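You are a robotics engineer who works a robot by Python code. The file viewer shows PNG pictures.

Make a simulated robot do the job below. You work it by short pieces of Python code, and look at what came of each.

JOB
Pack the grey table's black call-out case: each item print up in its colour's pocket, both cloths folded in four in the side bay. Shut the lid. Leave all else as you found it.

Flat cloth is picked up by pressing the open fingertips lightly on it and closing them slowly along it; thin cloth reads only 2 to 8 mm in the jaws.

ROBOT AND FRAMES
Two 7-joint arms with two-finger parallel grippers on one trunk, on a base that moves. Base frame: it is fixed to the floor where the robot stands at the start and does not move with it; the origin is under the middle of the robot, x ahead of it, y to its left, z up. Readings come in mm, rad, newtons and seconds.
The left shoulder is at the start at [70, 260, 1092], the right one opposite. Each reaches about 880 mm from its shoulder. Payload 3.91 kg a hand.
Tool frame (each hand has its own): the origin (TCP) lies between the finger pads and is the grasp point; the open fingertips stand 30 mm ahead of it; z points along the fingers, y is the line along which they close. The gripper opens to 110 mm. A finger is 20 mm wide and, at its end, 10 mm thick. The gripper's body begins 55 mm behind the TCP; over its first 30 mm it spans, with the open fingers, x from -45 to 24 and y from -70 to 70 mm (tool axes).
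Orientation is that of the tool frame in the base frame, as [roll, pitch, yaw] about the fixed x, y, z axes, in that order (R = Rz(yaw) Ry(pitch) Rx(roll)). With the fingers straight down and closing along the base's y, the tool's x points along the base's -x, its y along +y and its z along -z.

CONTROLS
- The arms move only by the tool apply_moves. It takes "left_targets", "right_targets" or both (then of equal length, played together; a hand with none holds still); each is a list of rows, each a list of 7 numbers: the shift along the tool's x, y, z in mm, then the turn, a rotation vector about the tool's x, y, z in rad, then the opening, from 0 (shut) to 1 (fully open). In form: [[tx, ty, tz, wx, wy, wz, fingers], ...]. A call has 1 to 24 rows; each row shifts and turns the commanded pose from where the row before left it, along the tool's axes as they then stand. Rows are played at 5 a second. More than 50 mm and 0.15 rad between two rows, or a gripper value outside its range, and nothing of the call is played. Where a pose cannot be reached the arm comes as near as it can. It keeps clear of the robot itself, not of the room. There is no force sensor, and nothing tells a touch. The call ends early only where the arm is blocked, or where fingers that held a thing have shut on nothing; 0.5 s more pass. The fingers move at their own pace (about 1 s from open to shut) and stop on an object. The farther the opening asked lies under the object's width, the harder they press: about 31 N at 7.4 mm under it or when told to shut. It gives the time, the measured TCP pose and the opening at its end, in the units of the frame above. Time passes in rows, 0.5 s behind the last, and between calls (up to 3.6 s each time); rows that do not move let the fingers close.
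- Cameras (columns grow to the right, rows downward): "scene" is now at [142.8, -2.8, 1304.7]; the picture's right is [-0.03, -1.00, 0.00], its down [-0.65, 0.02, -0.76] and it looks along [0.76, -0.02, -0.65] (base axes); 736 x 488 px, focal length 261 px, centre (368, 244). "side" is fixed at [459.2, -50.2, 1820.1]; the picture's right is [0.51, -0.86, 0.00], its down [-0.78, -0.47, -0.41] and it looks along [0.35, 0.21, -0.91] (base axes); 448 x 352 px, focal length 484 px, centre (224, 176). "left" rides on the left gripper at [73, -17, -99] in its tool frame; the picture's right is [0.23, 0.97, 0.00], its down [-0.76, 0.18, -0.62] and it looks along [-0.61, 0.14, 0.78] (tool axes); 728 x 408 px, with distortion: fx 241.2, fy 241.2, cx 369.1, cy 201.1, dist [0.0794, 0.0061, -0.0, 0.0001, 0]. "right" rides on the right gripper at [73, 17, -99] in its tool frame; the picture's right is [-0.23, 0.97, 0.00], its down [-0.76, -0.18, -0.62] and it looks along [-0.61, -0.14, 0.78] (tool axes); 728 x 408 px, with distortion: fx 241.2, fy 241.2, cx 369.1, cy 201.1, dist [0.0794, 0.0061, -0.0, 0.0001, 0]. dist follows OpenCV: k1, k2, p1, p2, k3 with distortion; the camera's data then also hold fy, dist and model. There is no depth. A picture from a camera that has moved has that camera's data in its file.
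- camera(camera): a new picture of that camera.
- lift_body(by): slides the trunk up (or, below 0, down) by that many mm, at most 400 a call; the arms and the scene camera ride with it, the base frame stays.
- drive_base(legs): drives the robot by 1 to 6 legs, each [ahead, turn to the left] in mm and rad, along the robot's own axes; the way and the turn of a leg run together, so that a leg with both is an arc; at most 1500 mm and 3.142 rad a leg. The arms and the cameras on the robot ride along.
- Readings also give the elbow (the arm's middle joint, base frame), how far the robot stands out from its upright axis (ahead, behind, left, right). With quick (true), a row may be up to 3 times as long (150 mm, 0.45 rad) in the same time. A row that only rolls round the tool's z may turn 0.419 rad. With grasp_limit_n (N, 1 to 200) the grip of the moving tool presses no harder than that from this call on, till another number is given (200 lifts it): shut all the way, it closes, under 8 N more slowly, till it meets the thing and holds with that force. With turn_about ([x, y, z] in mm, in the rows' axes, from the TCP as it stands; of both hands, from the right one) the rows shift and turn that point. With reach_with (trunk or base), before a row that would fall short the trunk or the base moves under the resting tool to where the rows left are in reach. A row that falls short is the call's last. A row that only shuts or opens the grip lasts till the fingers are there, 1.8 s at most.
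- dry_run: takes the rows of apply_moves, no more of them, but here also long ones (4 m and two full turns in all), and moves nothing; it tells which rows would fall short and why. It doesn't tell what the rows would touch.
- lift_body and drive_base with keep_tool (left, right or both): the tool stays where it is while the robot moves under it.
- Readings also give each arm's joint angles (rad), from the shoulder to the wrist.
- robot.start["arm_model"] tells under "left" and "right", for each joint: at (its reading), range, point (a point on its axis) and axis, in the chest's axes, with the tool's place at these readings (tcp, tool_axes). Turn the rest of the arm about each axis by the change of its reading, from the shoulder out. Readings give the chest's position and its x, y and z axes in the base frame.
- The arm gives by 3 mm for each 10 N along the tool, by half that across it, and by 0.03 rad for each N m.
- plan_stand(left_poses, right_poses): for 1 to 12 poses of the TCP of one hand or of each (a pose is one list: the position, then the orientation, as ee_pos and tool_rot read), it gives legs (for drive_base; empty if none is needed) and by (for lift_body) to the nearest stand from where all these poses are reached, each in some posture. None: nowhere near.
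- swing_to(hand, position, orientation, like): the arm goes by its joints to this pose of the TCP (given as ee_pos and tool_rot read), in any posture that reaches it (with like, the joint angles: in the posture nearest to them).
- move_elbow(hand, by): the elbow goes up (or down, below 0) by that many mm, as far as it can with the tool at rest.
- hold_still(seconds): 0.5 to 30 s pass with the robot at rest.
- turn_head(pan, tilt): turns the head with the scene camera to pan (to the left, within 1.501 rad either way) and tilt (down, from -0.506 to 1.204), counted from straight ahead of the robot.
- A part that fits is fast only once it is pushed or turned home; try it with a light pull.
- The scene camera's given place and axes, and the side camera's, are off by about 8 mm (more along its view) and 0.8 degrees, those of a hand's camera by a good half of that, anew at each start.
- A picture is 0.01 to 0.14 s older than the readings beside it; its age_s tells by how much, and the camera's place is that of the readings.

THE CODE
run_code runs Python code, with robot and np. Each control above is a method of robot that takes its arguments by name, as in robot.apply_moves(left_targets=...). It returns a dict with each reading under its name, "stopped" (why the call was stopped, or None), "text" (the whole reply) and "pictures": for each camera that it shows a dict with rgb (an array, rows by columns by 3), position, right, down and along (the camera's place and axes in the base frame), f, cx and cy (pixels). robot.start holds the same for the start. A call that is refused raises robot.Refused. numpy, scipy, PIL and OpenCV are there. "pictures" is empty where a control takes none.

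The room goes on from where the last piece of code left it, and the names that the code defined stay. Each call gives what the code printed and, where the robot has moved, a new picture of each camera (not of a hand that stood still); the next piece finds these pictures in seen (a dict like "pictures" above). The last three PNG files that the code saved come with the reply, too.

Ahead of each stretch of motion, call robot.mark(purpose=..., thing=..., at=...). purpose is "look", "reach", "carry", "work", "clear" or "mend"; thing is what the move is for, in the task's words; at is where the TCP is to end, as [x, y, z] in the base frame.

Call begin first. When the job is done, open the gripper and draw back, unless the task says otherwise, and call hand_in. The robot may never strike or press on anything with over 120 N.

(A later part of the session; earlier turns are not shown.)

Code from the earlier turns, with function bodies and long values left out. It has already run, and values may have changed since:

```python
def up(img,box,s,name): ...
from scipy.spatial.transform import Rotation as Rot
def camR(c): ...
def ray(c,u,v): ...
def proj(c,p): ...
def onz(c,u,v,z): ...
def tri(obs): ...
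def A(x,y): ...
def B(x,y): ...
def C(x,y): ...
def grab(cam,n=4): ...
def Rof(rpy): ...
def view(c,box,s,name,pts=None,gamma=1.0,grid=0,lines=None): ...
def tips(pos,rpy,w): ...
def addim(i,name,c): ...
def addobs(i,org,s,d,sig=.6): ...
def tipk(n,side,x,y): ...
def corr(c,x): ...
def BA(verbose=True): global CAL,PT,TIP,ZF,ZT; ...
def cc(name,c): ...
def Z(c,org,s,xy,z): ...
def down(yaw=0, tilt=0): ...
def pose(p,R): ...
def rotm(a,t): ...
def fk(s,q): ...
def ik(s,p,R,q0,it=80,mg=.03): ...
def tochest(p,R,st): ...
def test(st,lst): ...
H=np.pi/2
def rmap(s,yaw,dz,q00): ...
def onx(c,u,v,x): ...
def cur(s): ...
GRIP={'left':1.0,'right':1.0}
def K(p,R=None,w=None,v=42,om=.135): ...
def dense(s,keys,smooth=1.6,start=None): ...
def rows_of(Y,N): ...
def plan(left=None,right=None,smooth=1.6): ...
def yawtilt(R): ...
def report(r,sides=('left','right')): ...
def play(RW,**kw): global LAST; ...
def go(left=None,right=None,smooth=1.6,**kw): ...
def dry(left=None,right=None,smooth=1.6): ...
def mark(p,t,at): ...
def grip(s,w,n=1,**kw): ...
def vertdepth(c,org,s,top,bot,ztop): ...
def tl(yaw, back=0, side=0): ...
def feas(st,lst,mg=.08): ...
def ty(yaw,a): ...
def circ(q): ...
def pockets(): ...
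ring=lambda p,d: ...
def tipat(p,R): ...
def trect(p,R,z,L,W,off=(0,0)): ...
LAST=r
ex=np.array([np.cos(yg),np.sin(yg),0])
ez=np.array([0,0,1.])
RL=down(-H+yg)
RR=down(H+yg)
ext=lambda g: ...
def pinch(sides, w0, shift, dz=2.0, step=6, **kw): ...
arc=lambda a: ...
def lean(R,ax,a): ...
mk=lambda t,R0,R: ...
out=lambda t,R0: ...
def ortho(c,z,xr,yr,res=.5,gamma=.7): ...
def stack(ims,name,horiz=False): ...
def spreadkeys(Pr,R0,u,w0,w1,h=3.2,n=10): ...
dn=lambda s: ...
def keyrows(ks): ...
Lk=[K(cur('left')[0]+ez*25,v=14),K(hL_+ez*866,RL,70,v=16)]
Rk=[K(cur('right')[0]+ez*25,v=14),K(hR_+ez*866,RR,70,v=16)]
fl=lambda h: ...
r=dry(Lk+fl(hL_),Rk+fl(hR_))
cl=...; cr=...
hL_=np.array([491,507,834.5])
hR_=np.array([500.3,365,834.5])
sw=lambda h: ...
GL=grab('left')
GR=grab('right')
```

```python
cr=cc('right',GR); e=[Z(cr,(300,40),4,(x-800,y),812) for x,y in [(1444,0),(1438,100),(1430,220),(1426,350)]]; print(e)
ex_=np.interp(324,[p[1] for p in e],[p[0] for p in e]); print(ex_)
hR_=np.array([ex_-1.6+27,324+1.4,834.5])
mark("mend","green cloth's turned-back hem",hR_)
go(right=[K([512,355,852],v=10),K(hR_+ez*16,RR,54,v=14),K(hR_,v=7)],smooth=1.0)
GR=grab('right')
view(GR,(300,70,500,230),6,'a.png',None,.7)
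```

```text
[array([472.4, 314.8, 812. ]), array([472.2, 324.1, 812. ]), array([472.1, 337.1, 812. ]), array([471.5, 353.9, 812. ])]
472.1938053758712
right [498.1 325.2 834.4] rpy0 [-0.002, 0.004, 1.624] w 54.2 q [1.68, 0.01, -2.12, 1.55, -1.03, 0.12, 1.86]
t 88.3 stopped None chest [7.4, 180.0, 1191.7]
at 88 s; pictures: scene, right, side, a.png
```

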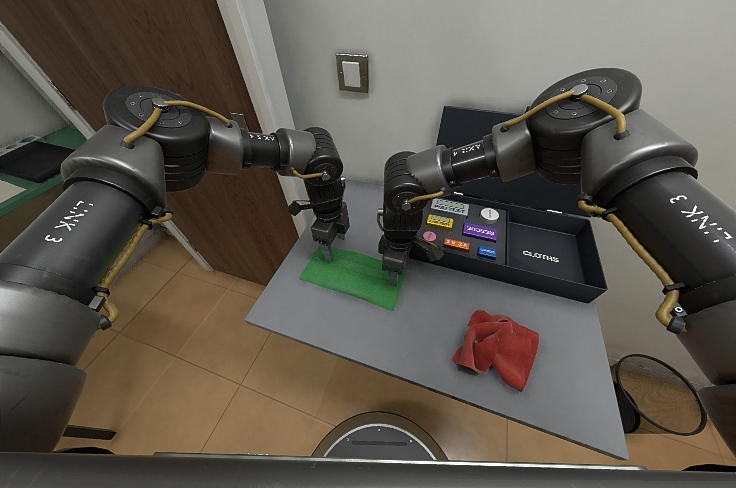

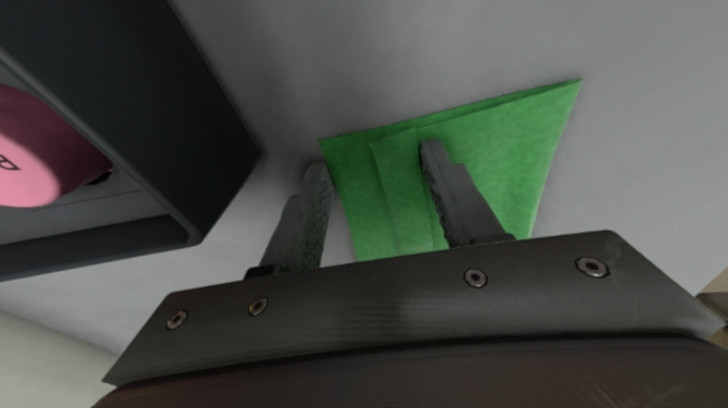

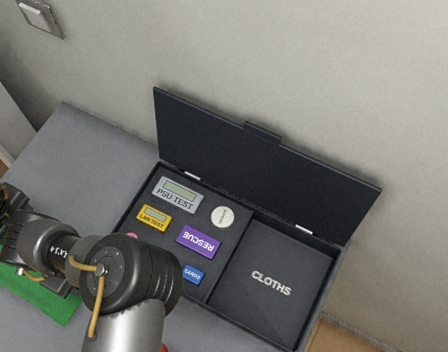

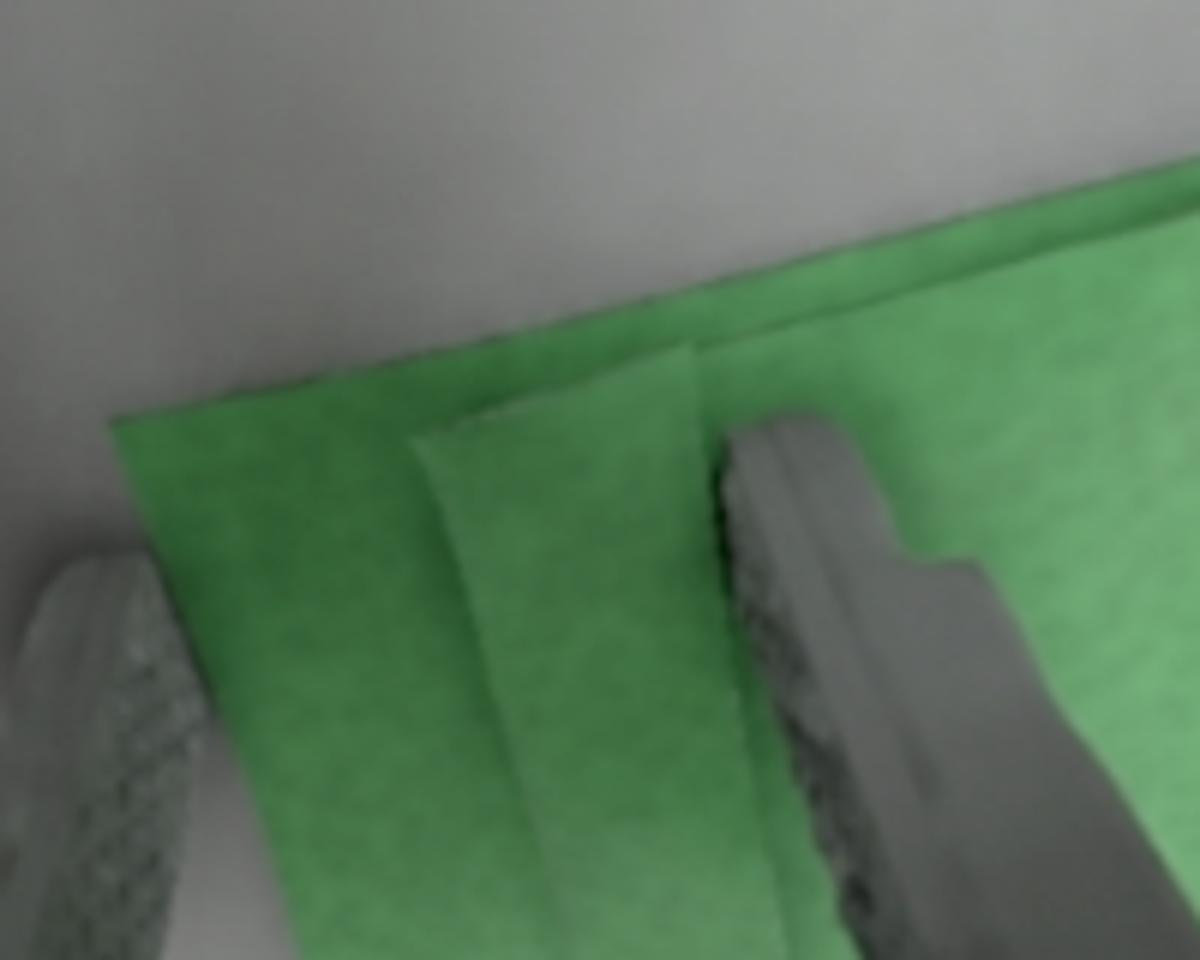

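```python
go(right=[K(hR_+ex*7+ez*1.4,v=3.5),K(hR_+ex*13+ez*4,v=4),K(hR_+ex*17+ez*8,v=5)],smooth=0.6)
GR=grab('right')
view(GR,(300,70,500,230),6,'a.png',None,.7)
```

```text
right [514.6 326.5 843. ] rpy0 [-0.002, 0.004, 1.624] w 54.2 q [1.7, 0.02, -2.12, 1.5, -1.03, 0.16, 1.81]
t 89.9 stopped None chest [7.5, 180.1, 1191.7]
at 90 s; pictures: scene, right, side, a.png
```

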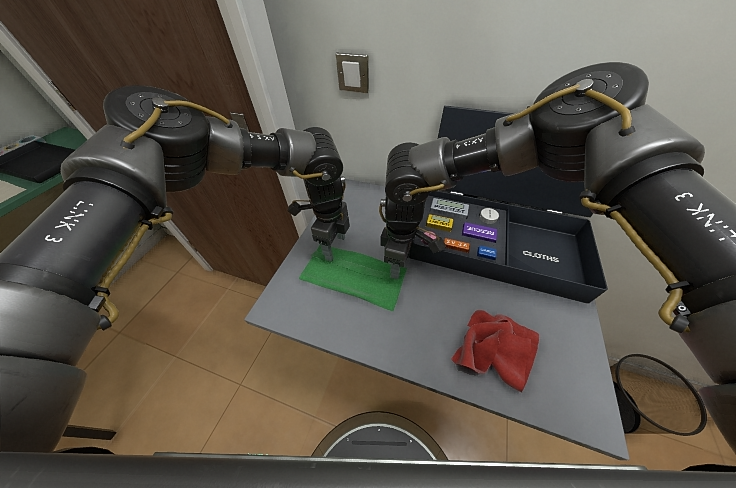

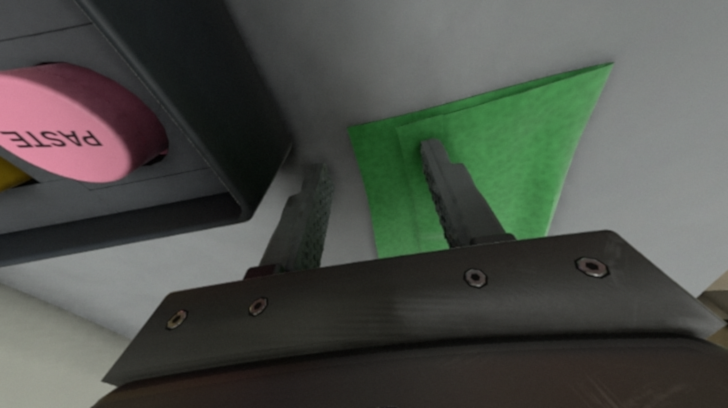

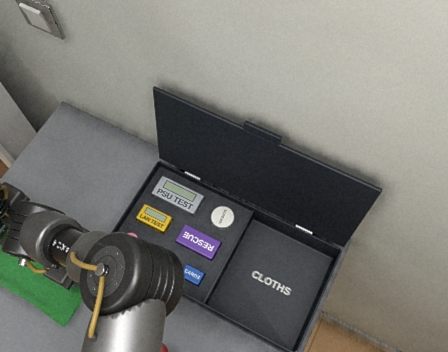

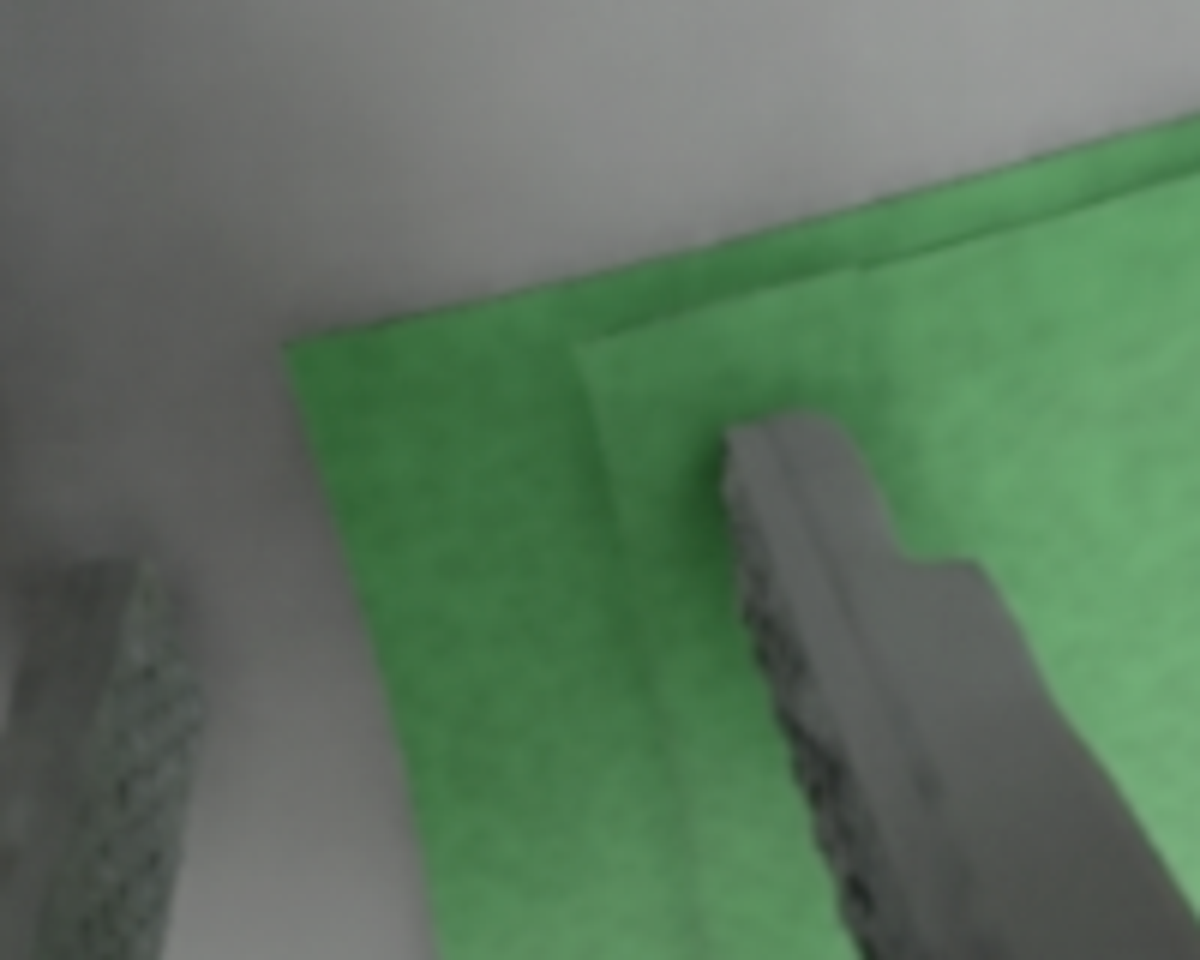

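```python
pL=cur('left')[0]
Lk=[K(pL+ex*10+ez*4,v=5),K(pL+ex*24+ez*4,v=6)]
Rk=[K([508,335,852],v=12),K([478,378,848],RR,54,v=14)]
r=dry(Lk,Rk)
if 'every row' in r['text']:
    mark("mend","green cloth's turned-back hem",pL+ex*24)
    go(Lk,Rk,smooth=0.8)
    GL=grab('left');GR=grab('right');GS=grab('scene',3)
    stack([view(GL,(220,10,440,260),4,'a.png',None,.7),view(GR,(300,10,480,260),4,'a.png',None,.7)],'a.png',True)
    view(GS,(280,220,430,320),8,'c.png',None,.7,10)
```

```text
dry 7 every row is in reach
left [534.  509.4 847.6] rpy0 [-0.002, 0.0, -1.522] w 69.8 q [1.66, 0.08, -2.14, 1.17, -1.08, 0.29, 0.81]
right [477.9 378.2 847.8] rpy0 [0.002, -0.003, 1.615] w 54.2 q [1.68, -0.11, -2.07, 1.42, -1.07, 0.18, 1.88]
t 91.6 stopped None chest [7.4, 180.2, 1191.7]
at 92 s; pictures: scene, right, left, side, a.png, c.png
```

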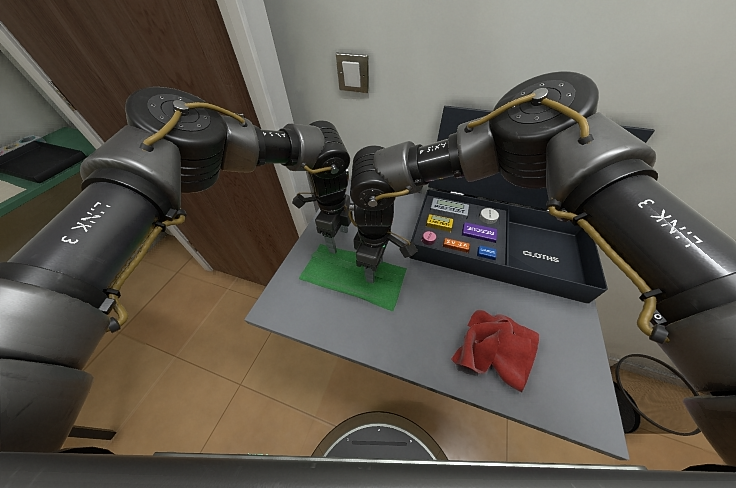

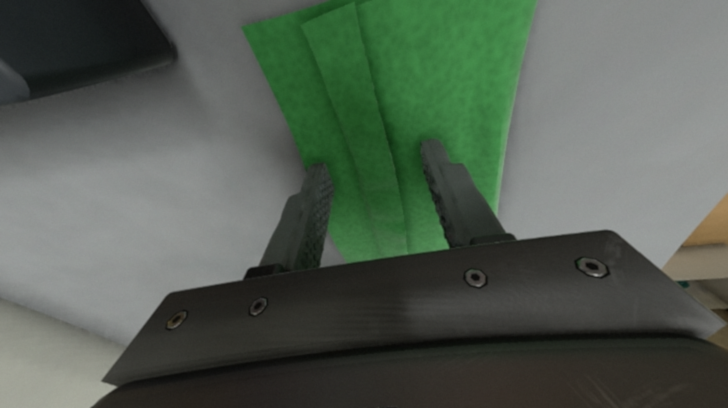

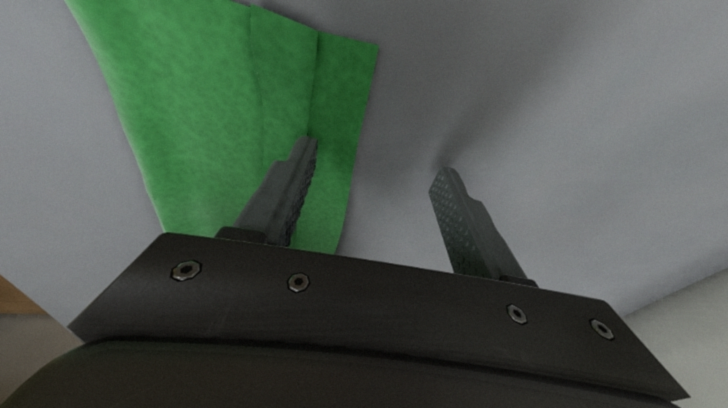

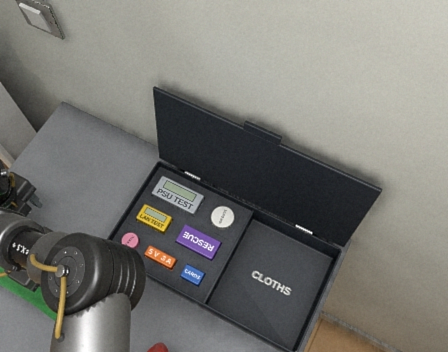

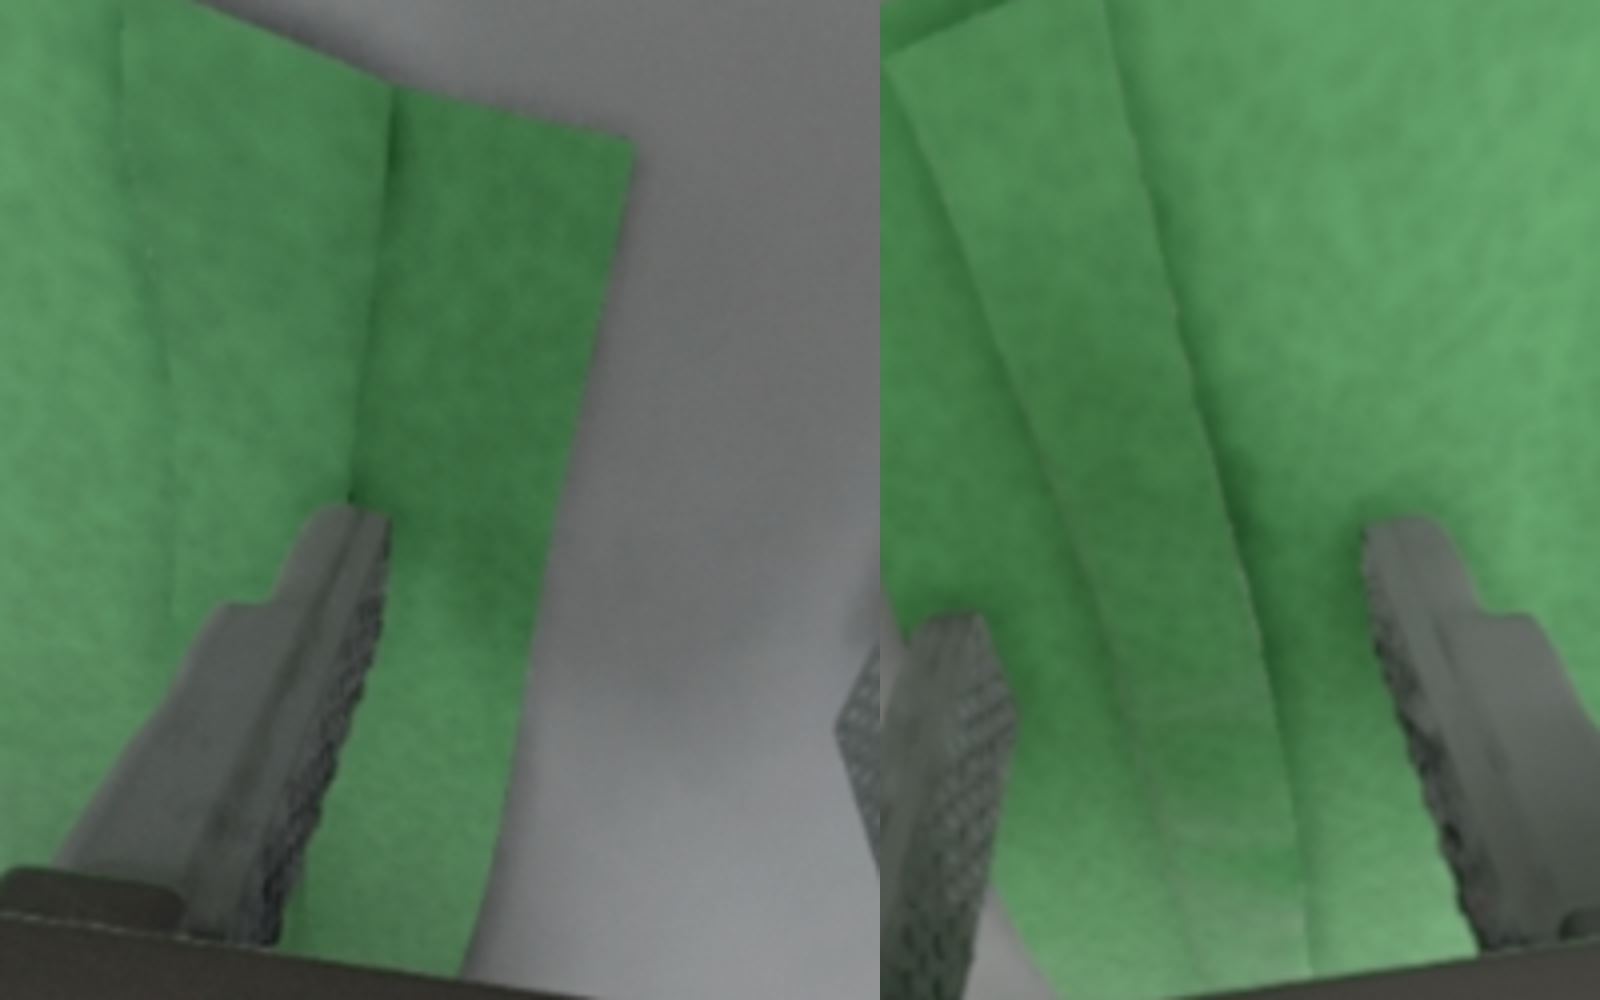

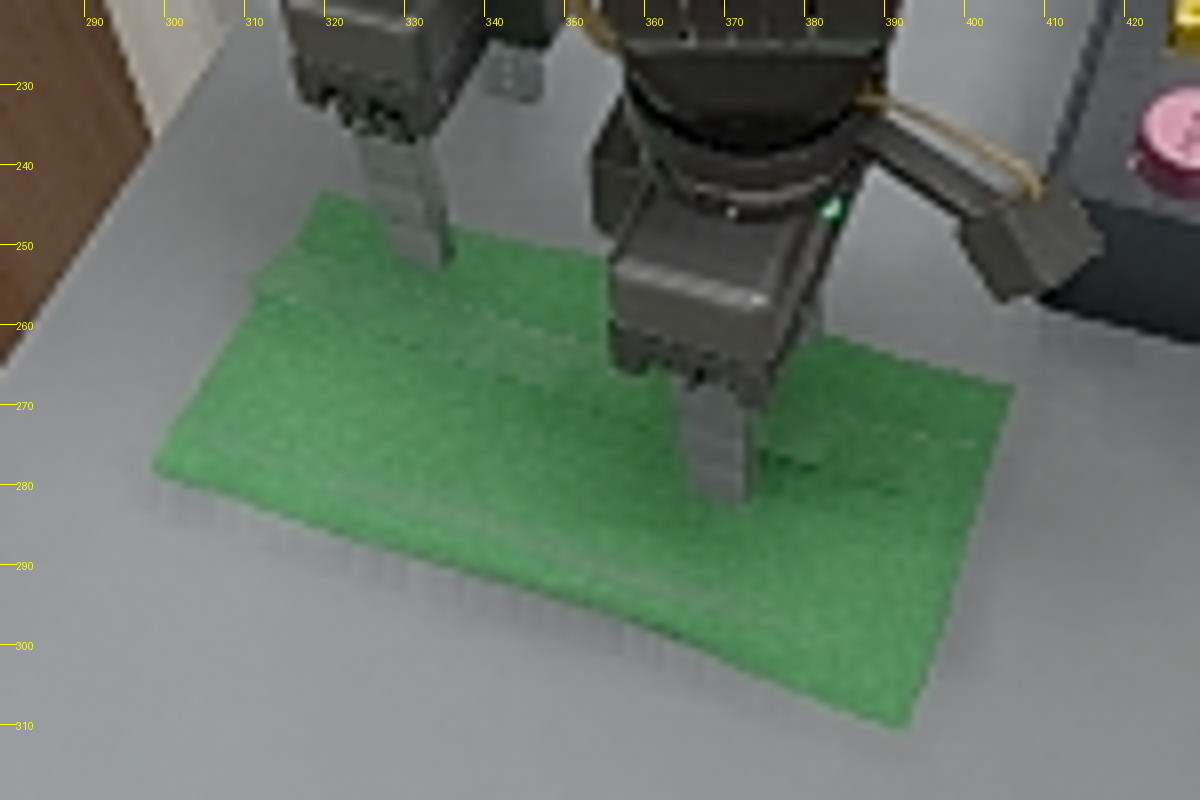

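```python
def drykeys(left=None,right=None,N=None):
    RW={}
    for s,ks in (('left',left),('right',right)):
        if ks:
            p,R=cur(s); k0=[dict(p=p,R=R,w=GRIP[s]*110)]
            for k in ks: k0.append(dict(p=k0[-1]['p'] if k['p'] is None else k['p'],R=k0[-1]['R'] if k['R'] is None else k['R'],w=k0[-1]['w'] if k['w'] is None else k['w']))
            RW[s+'_targets']=keyrows(k0)
    r=robot.dry_run(**RW); return r['text'][:330]
def twohand(c,psi,d,a,z):
    # c: centre; psi: direction (base angle) from right hand to left hand minus 90 deg; d: tip spacing; a: outward lean
    v=np.array([-np.sin(psi),np.cos(psi),0]); Rl=ty(-H+psi,-a); Rr=ty(H+psi,-a); c=np.array([c[0],c[1],z])
    return (tipat(c+v*d/2,Rl),Rl),(tipat(c-v*d/2,Rr),Rr)
for c,psi in (((462,433),H+.05),((462,400),1.15),((450,370),.8),((450,370),.38)):
    for d,a in ((78,.15),(78,.25),(78,.35),(100,.15),(100,.05)):
        (p1,R1),(p2,R2)=twohand(c,psi,220,a,900); (p3,_),(p4,_)=twohand(c,psi,d,a,870); (p5,_),(p6,_)=twohand(c,psi,d,a,805)
        (q1,S1),(q2,S2)=twohand(c,psi/2,220,a,900)
        print(c,round(psi,2),d,a,drykeys([K(q1,S1,52),K(p1,R1),K(p3),K(p5)],[K(q2,S2,52),K(p2,R2),K(p4),K(p6)])[:150])
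```

```text
(462, 433) 1.62 78 0.15 left hand would fall short: row 2, 3, 4 (row 2: joint 5, 7 at its end (1 is at the shoulder); short by 15.0 mm and 0.122 rad; another posture of the a
(462, 433) 1.62 78 0.25 left hand would fall short: row 2, 3 (row 2: joint 7 at its end (1 is at the shoulder); short by 20.0 mm and 0.175 rad; another posture of the arm rea
(462, 433) 1.62 78 0.35 left hand would fall short: row 2, 3, 4 (row 2: joint 7 at its end (1 is at the shoulder); short by 23.0 mm and 0.192 rad; another posture of the arm 
(462, 433) 1.62 100 0.15 left hand would fall short: row 2, 3 (row 2: joint 5, 7 at its end (1 is at the shoulder); short by 15.0 mm and 0.122 rad; another posture of the arm 
(462, 433) 1.62 100 0.05 left hand would fall short: row 2 (row 2: joint 5, 7 at its end (1 is at the shoulder); short by 9.0 mm and 0.087 rad; the last pose is in reach with 
(462, 400) 1.15 78 0.15 every row is in reach
(462, 400) 1.15 78 0.25 every row is in reach
(462, 400) 1.15 78 0.35 every row is in reach
(462, 400) 1.15 100 0.15 every row is in reach
(462, 400) 1.15 100 0.05 every row is in reach
(450, 370) 0.8 78 0.15 every row is in reach
(450, 370) 0.8 78 0.25 every row is in reach
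(450, 370) 0.8 78 0.35 every row is in reach
(450, 370) 0.8 100 0.15 every row is in reach
(450, 370) 0.8 100 0.05 every row is in reach
(450, 370) 0.38 78 0.15 every row is in reach
(450, 370) 0.38 78 0.25 every row is in reach
(450, 370) 0.38 78 0.35 every row is in reach
(450, 370) 0.38 100 0.15 every row is in reach
(450, 370) 0.38 100 0.05 every row is in reach
at 92 s; pictures: scene, side
```

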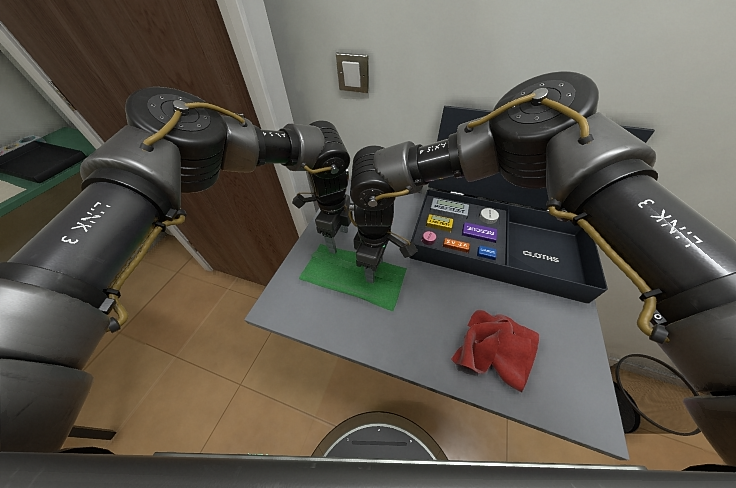

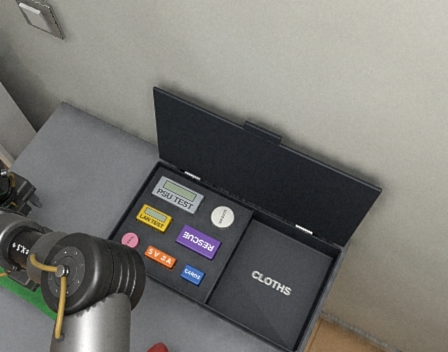

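```python
report(LAST)
c,psi=(450,400),1.15
for d,a in ((20,0),(60,0),(78,0),(90,0),(78,.1)):
    (p1,R1),(p2,R2)=twohand(c,psi,220,a,900); (p3,_),(p4,_)=twohand(c,psi,d,a,870); (p5,_),(p6,_)=twohand(c,psi,d,a,805); (q1,S1),(q2,S2)=twohand(c,psi/2,220,a,900)
    print(d,a,drykeys([K(q1,S1,52),K(p1,R1),K(p3),K(p5)],[K(q2,S2,52),K(p2,R2),K(p4),K(p6)])[:200])
GL=grab('left');GR=grab('right');GS=grab('scene')
cl=cc('left',GL); cr=cc('right',GR); cs=cc('scene',GS)
stack([ortho(c,810,(370,550),(275,585),.4) for c in (cl,cr,cs)],'a.png')
```

```text
left [534.  509.4 847.6] rpy0 [-0.002, 0.0, -1.522] w 69.8 q [1.66, 0.08, -2.14, 1.17, -1.08, 0.29, 0.81]
right [477.9 378.2 847.8] rpy0 [0.002, -0.003, 1.615] w 54.2 q [1.68, -0.11, -2.07, 1.42, -1.07, 0.18, 1.88]
t 91.6 stopped None chest [7.4, 180.2, 1191.7]
20 0 left hand would fall short: row 3 (row 3: the arm would meet the other arm; short by 51.0 mm and 0.0 rad; the last pose is in reach with the trunk moved by -350.0 mm; with reach_with the robot looks f
60 0 left hand would fall short: row 3 (row 3: the arm would meet the other arm; short by 23.0 mm and 0.0 rad; the last pose is in reach with the trunk moved by -350.0 mm; with reach_with the robot looks f
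78 0 left hand would fall short: row 3 (row 3: the arm would meet the other arm; short by 11.0 mm and 0.0 rad; the last pose is in reach with the trunk moved by -350.0 mm; with reach_with the robot looks f
90 0 left hand would fall short: row 3, 4 (row 3: the arm would meet the other arm; short by 15.0 mm and 0.0 rad; the last pose is in reach with the trunk moved by 200.0 mm; with reach_with the robot looks
78 0.1 every row is in reach
at 92 s; pictures: scene, side, a.png
```

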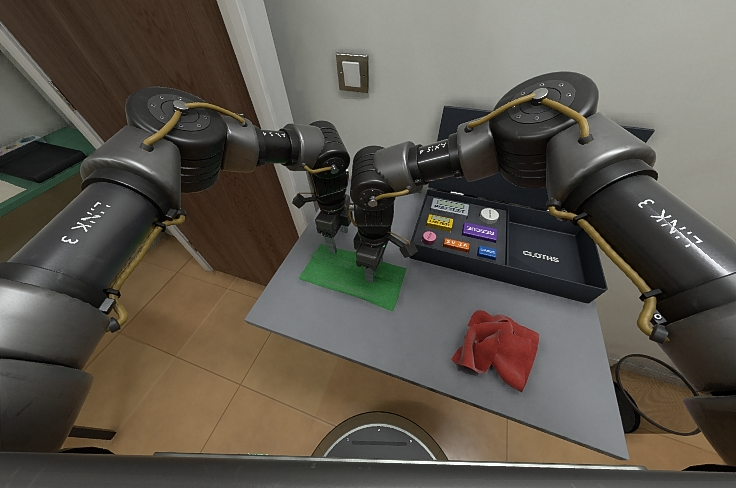

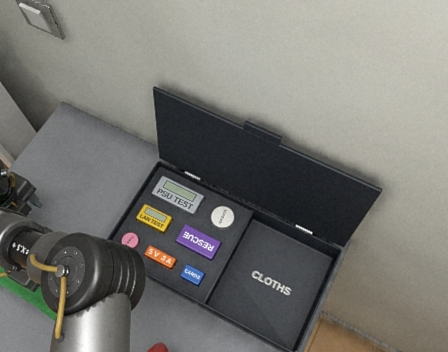

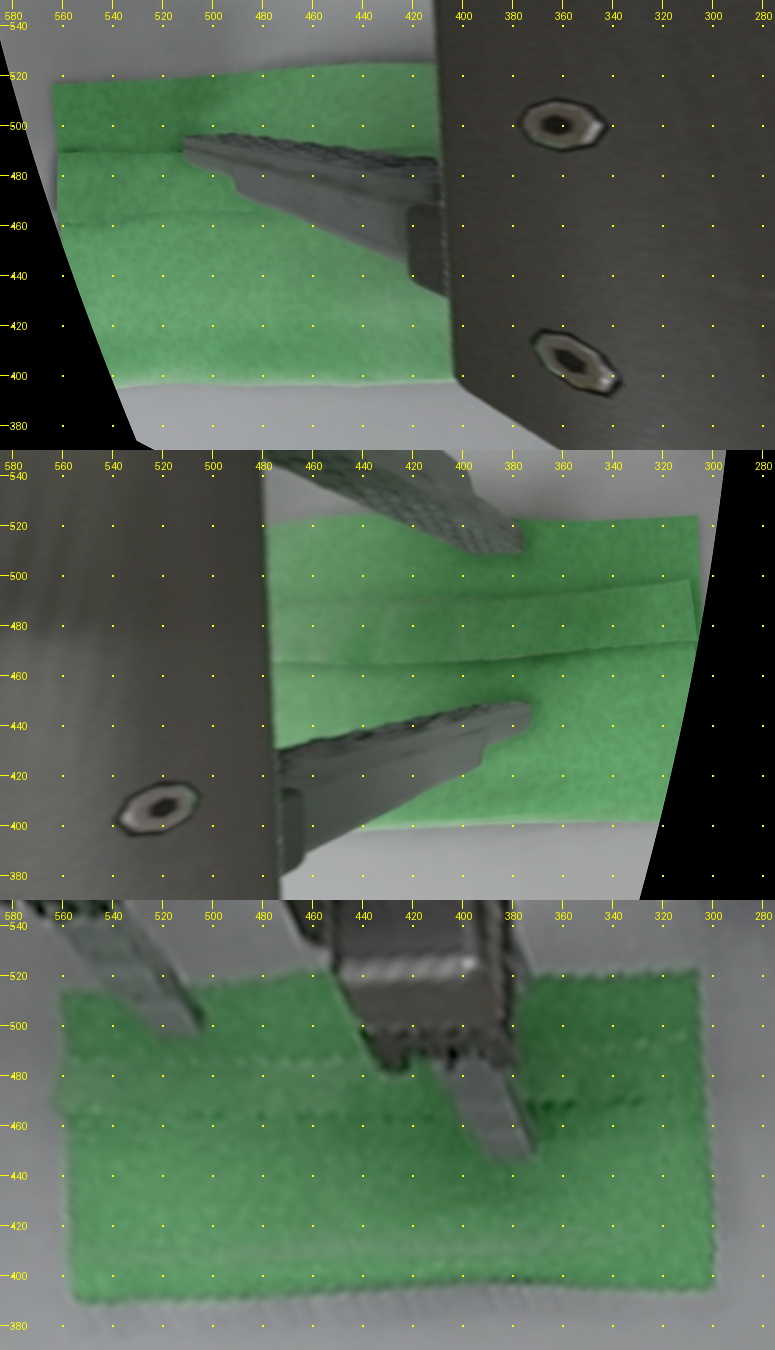

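```python
yg=.036; ex=np.array([np.cos(yg),np.sin(yg),0]); ey=np.array([-np.sin(yg),np.cos(yg),0])
RL=down(-H+yg); RR=down(H+yg)
gL=np.array([423,535,832.6]); gR=np.array([429,325,832.6])
mark("mend","green cloth: lift by its fold to drop the hem",gR)
go([K(cur('left')[0]+ez*14,v=14),K(gL+ez*28,RL,42,v=34),K(gL+ez*10,v=16),K(gL,v=7)],[K(cur('right')[0]+ez*14,v=14),K(gR+ez*28,RR,42,v=28),K(gR+ez*10,v=16),K(gR,v=7)],smooth=1.0)
GLa=grab('left',2);GRa=grab('right',2)
r=pinch(['left','right'],42,{'left':.5,'right':-.5},dz=2.0)
GL=grab('left',3);GR=grab('right',3)
a=[view(GLa,(280,90,500,250),3,'a.png',None,.7),view(GRa,(250,90,470,250),3,'a.png',None,.7)]; stack(a,'a.png',True)
stack([view(GL,(280,90,500,250),4,'b.png',None,.7),view(GR,(250,90,470,250),4,'b.png',None,.7)],'b.png',True)
```

```text
left [423.4 534.2 833.5] rpy0 [-0.007, -0.002, -1.531] w 39.8 q [1.68, 0.35, -2.12, 1.7, -1.06, 0.04, 1.0]
right [428.9 324.1 833. ] rpy0 [-0.006, 0.002, 1.613] w 41.2 q [1.67, -0.02, -2.07, 1.74, -1.07, 0.01, 2.08]
t 93.9 stopped None chest [7.4, 179.8, 1190.9]
left [441.4 534.8 832.8] rpy0 [-0.004, 0.002, -1.533] w 4.1 q [1.67, 0.32, -2.12, 1.62, -1.06, 0.07, 0.96]
right [446.8 326.1 832.4] rpy0 [-0.006, -0.002, 1.611] w 4.0 q [1.66, -0.01, -2.07, 1.69, -1.06, 0.03, 2.02]
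t 95.8 stopped None chest [6.6, 179.7, 1190.8]
at 96 s; pictures: scene, right, left, side, a.png, b.png
```

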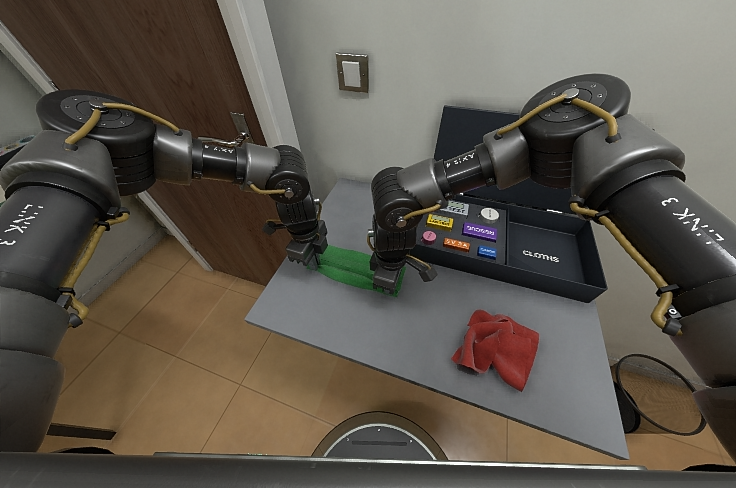

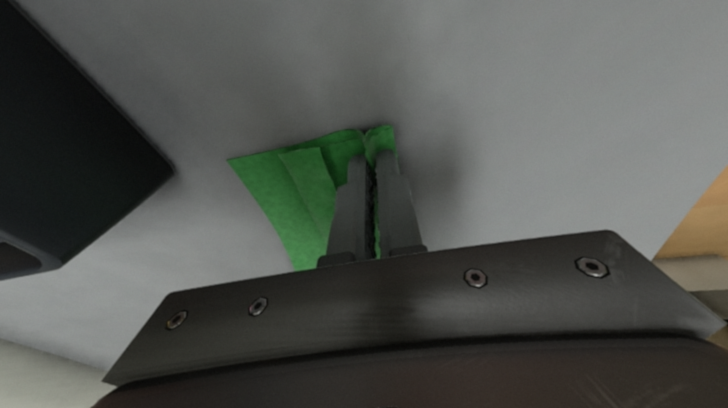

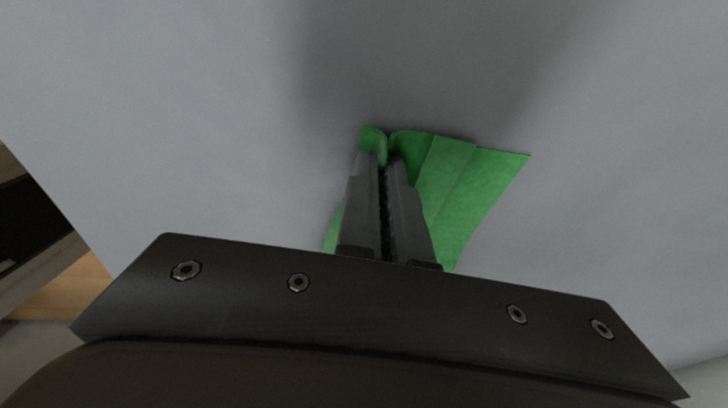

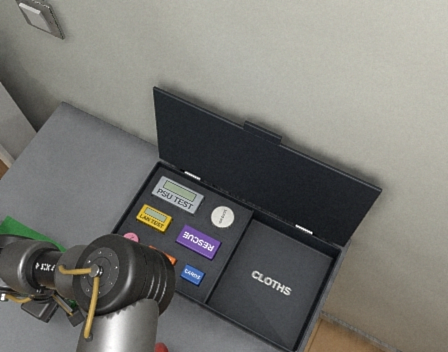

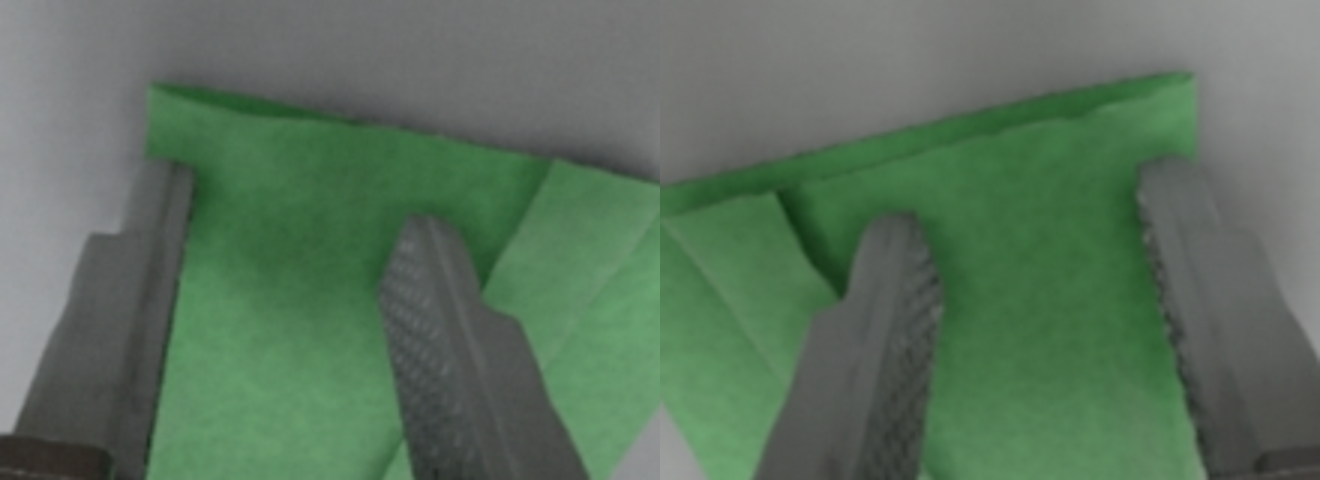

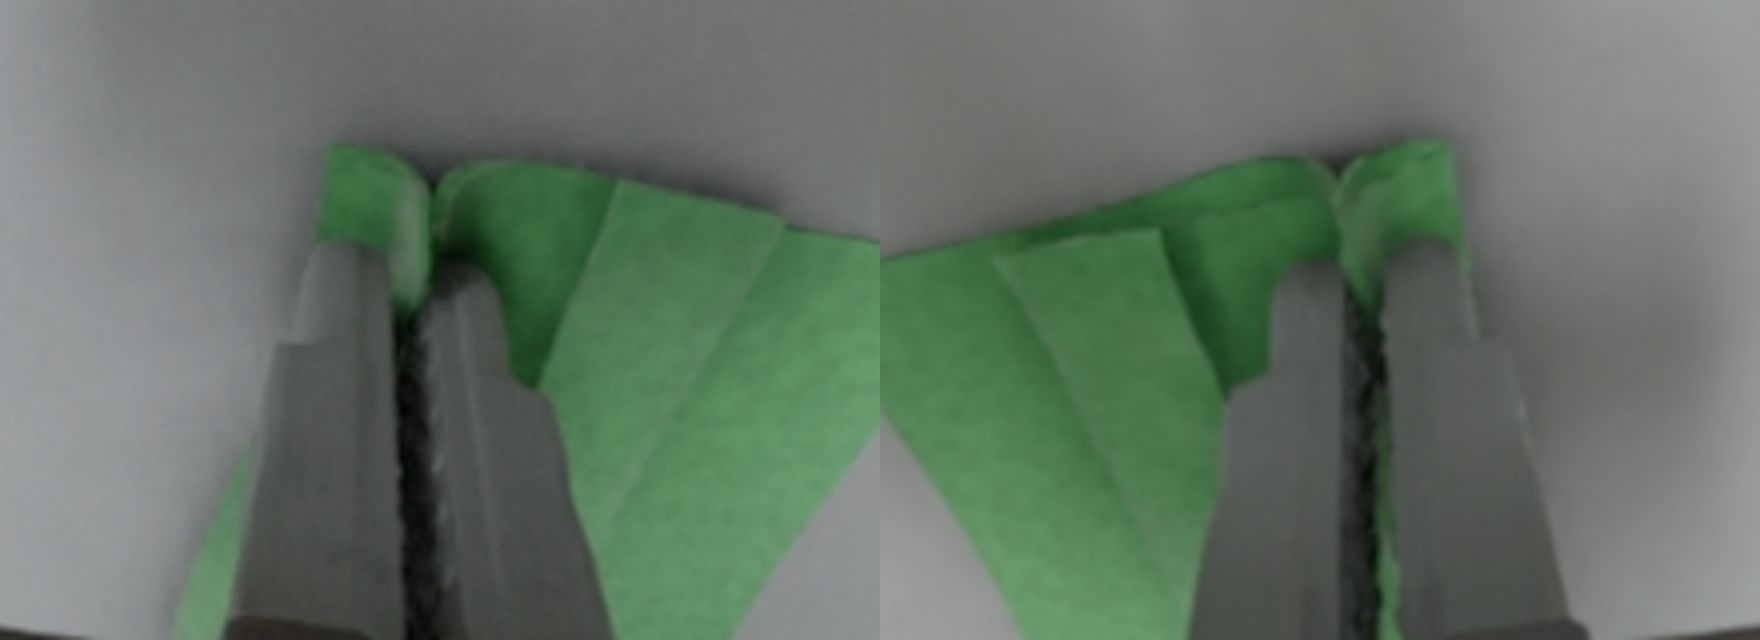

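```python
aL=cur('left')[0]; aR=cur('right')[0]; D=np.linalg.norm((aL-aR)[:2]); c0=(aL+aR)/2; c0[2]=802.6; print(D,c0)
def hands(c,psi,d,ln=0.,a=0.,v=24,om=.1,w=None):
    # c: point midway between the fingertip pairs; ln>0: wrists lean toward +u
    u=np.array([np.cos(psi),np.sin(psi),0]); vv=np.array([-np.sin(psi),np.cos(psi),0]); c=np.array(c,float)
    Rl=lean(ty(-H+psi,-a),vv,ln); Rr=lean(ty(H+psi,-a),vv,ln)
    return K(tipat(c+vv*d/2,Rl),Rl,w),K(tipat(c-vv*d/2,Rr),Rr,w),v,om
def sync(seq):
    # make both hands' segments take the same time
    pl_,Rl_=cur('left'); pr_,Rr_=cur('right'); L=[];Rk=[]
    for kl,kr,v,om in seq:
        t=max(np.linalg.norm(kl['p']-pl_)/v,np.linalg.norm(kr['p']-pr_)/v,Rot.from_matrix(Rl_.T@kl['R']).magnitude()/om,Rot.from_matrix(Rr_.T@kr['R']).magnitude()/om,.01)
        for k in (kl,kr): k.update(t=t,v=1e3,om=10)
        L.append(kl);Rk.append(kr); pl_,Rl_,pr_,Rr_=kl['p'],kl['R'],kr['p'],kr['R']
    return L,Rk
phi=-.42; u=np.array([np.cos(phi),np.sin(phi),0]); vv=np.array([-np.sin(phi),np.cos(phi),0])
E=np.array([507,375,803.])
seq=[hands(c0+ex*15+ez*42,yg,D,v=18),hands(c0+ex*55+ez*78,yg,D),hands(c0+ex*75+ez*105,yg,D),hands(E+ez*112,phi,D)]
Lk,Rk=sync(seq); r=dry(Lk,Rk)
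if 'every row' in r['text']:
    go(Lk,Rk,smooth=1.4)
    GL=grab('left',3);GR=grab('right',3);GS=grab('scene',3);GD=grab('side',3)
    stack([view(GL,(280,60,500,260),4,'b.png',None,.7),view(GR,(250,60,470,260),4,'b.png',None,.7)],'b.png',True)
    view(GS,(290,190,450,320),7,'c.png',None,.7,10)
```

```text
208.76984935569592 [444.1 430.4 802.6]
dry 13 every row is in reach
left [550.2 471.1 943.8] rpy0 [0.002, -0.005, -1.988] w 4.0 q [1.86, -0.0, -2.17, 1.2, -1.09, 0.48, 0.44]
right [465.9 278.7 942.9] rpy0 [0.006, 0.005, 1.154] w 4.0 q [1.85, 0.18, -1.92, 1.9, -1.2, 0.18, 2.5]
t 98.9 stopped None chest [7.6, 180.0, 1192.0]
at 100 s; pictures: scene, right, left, side, b.png, c.png
```

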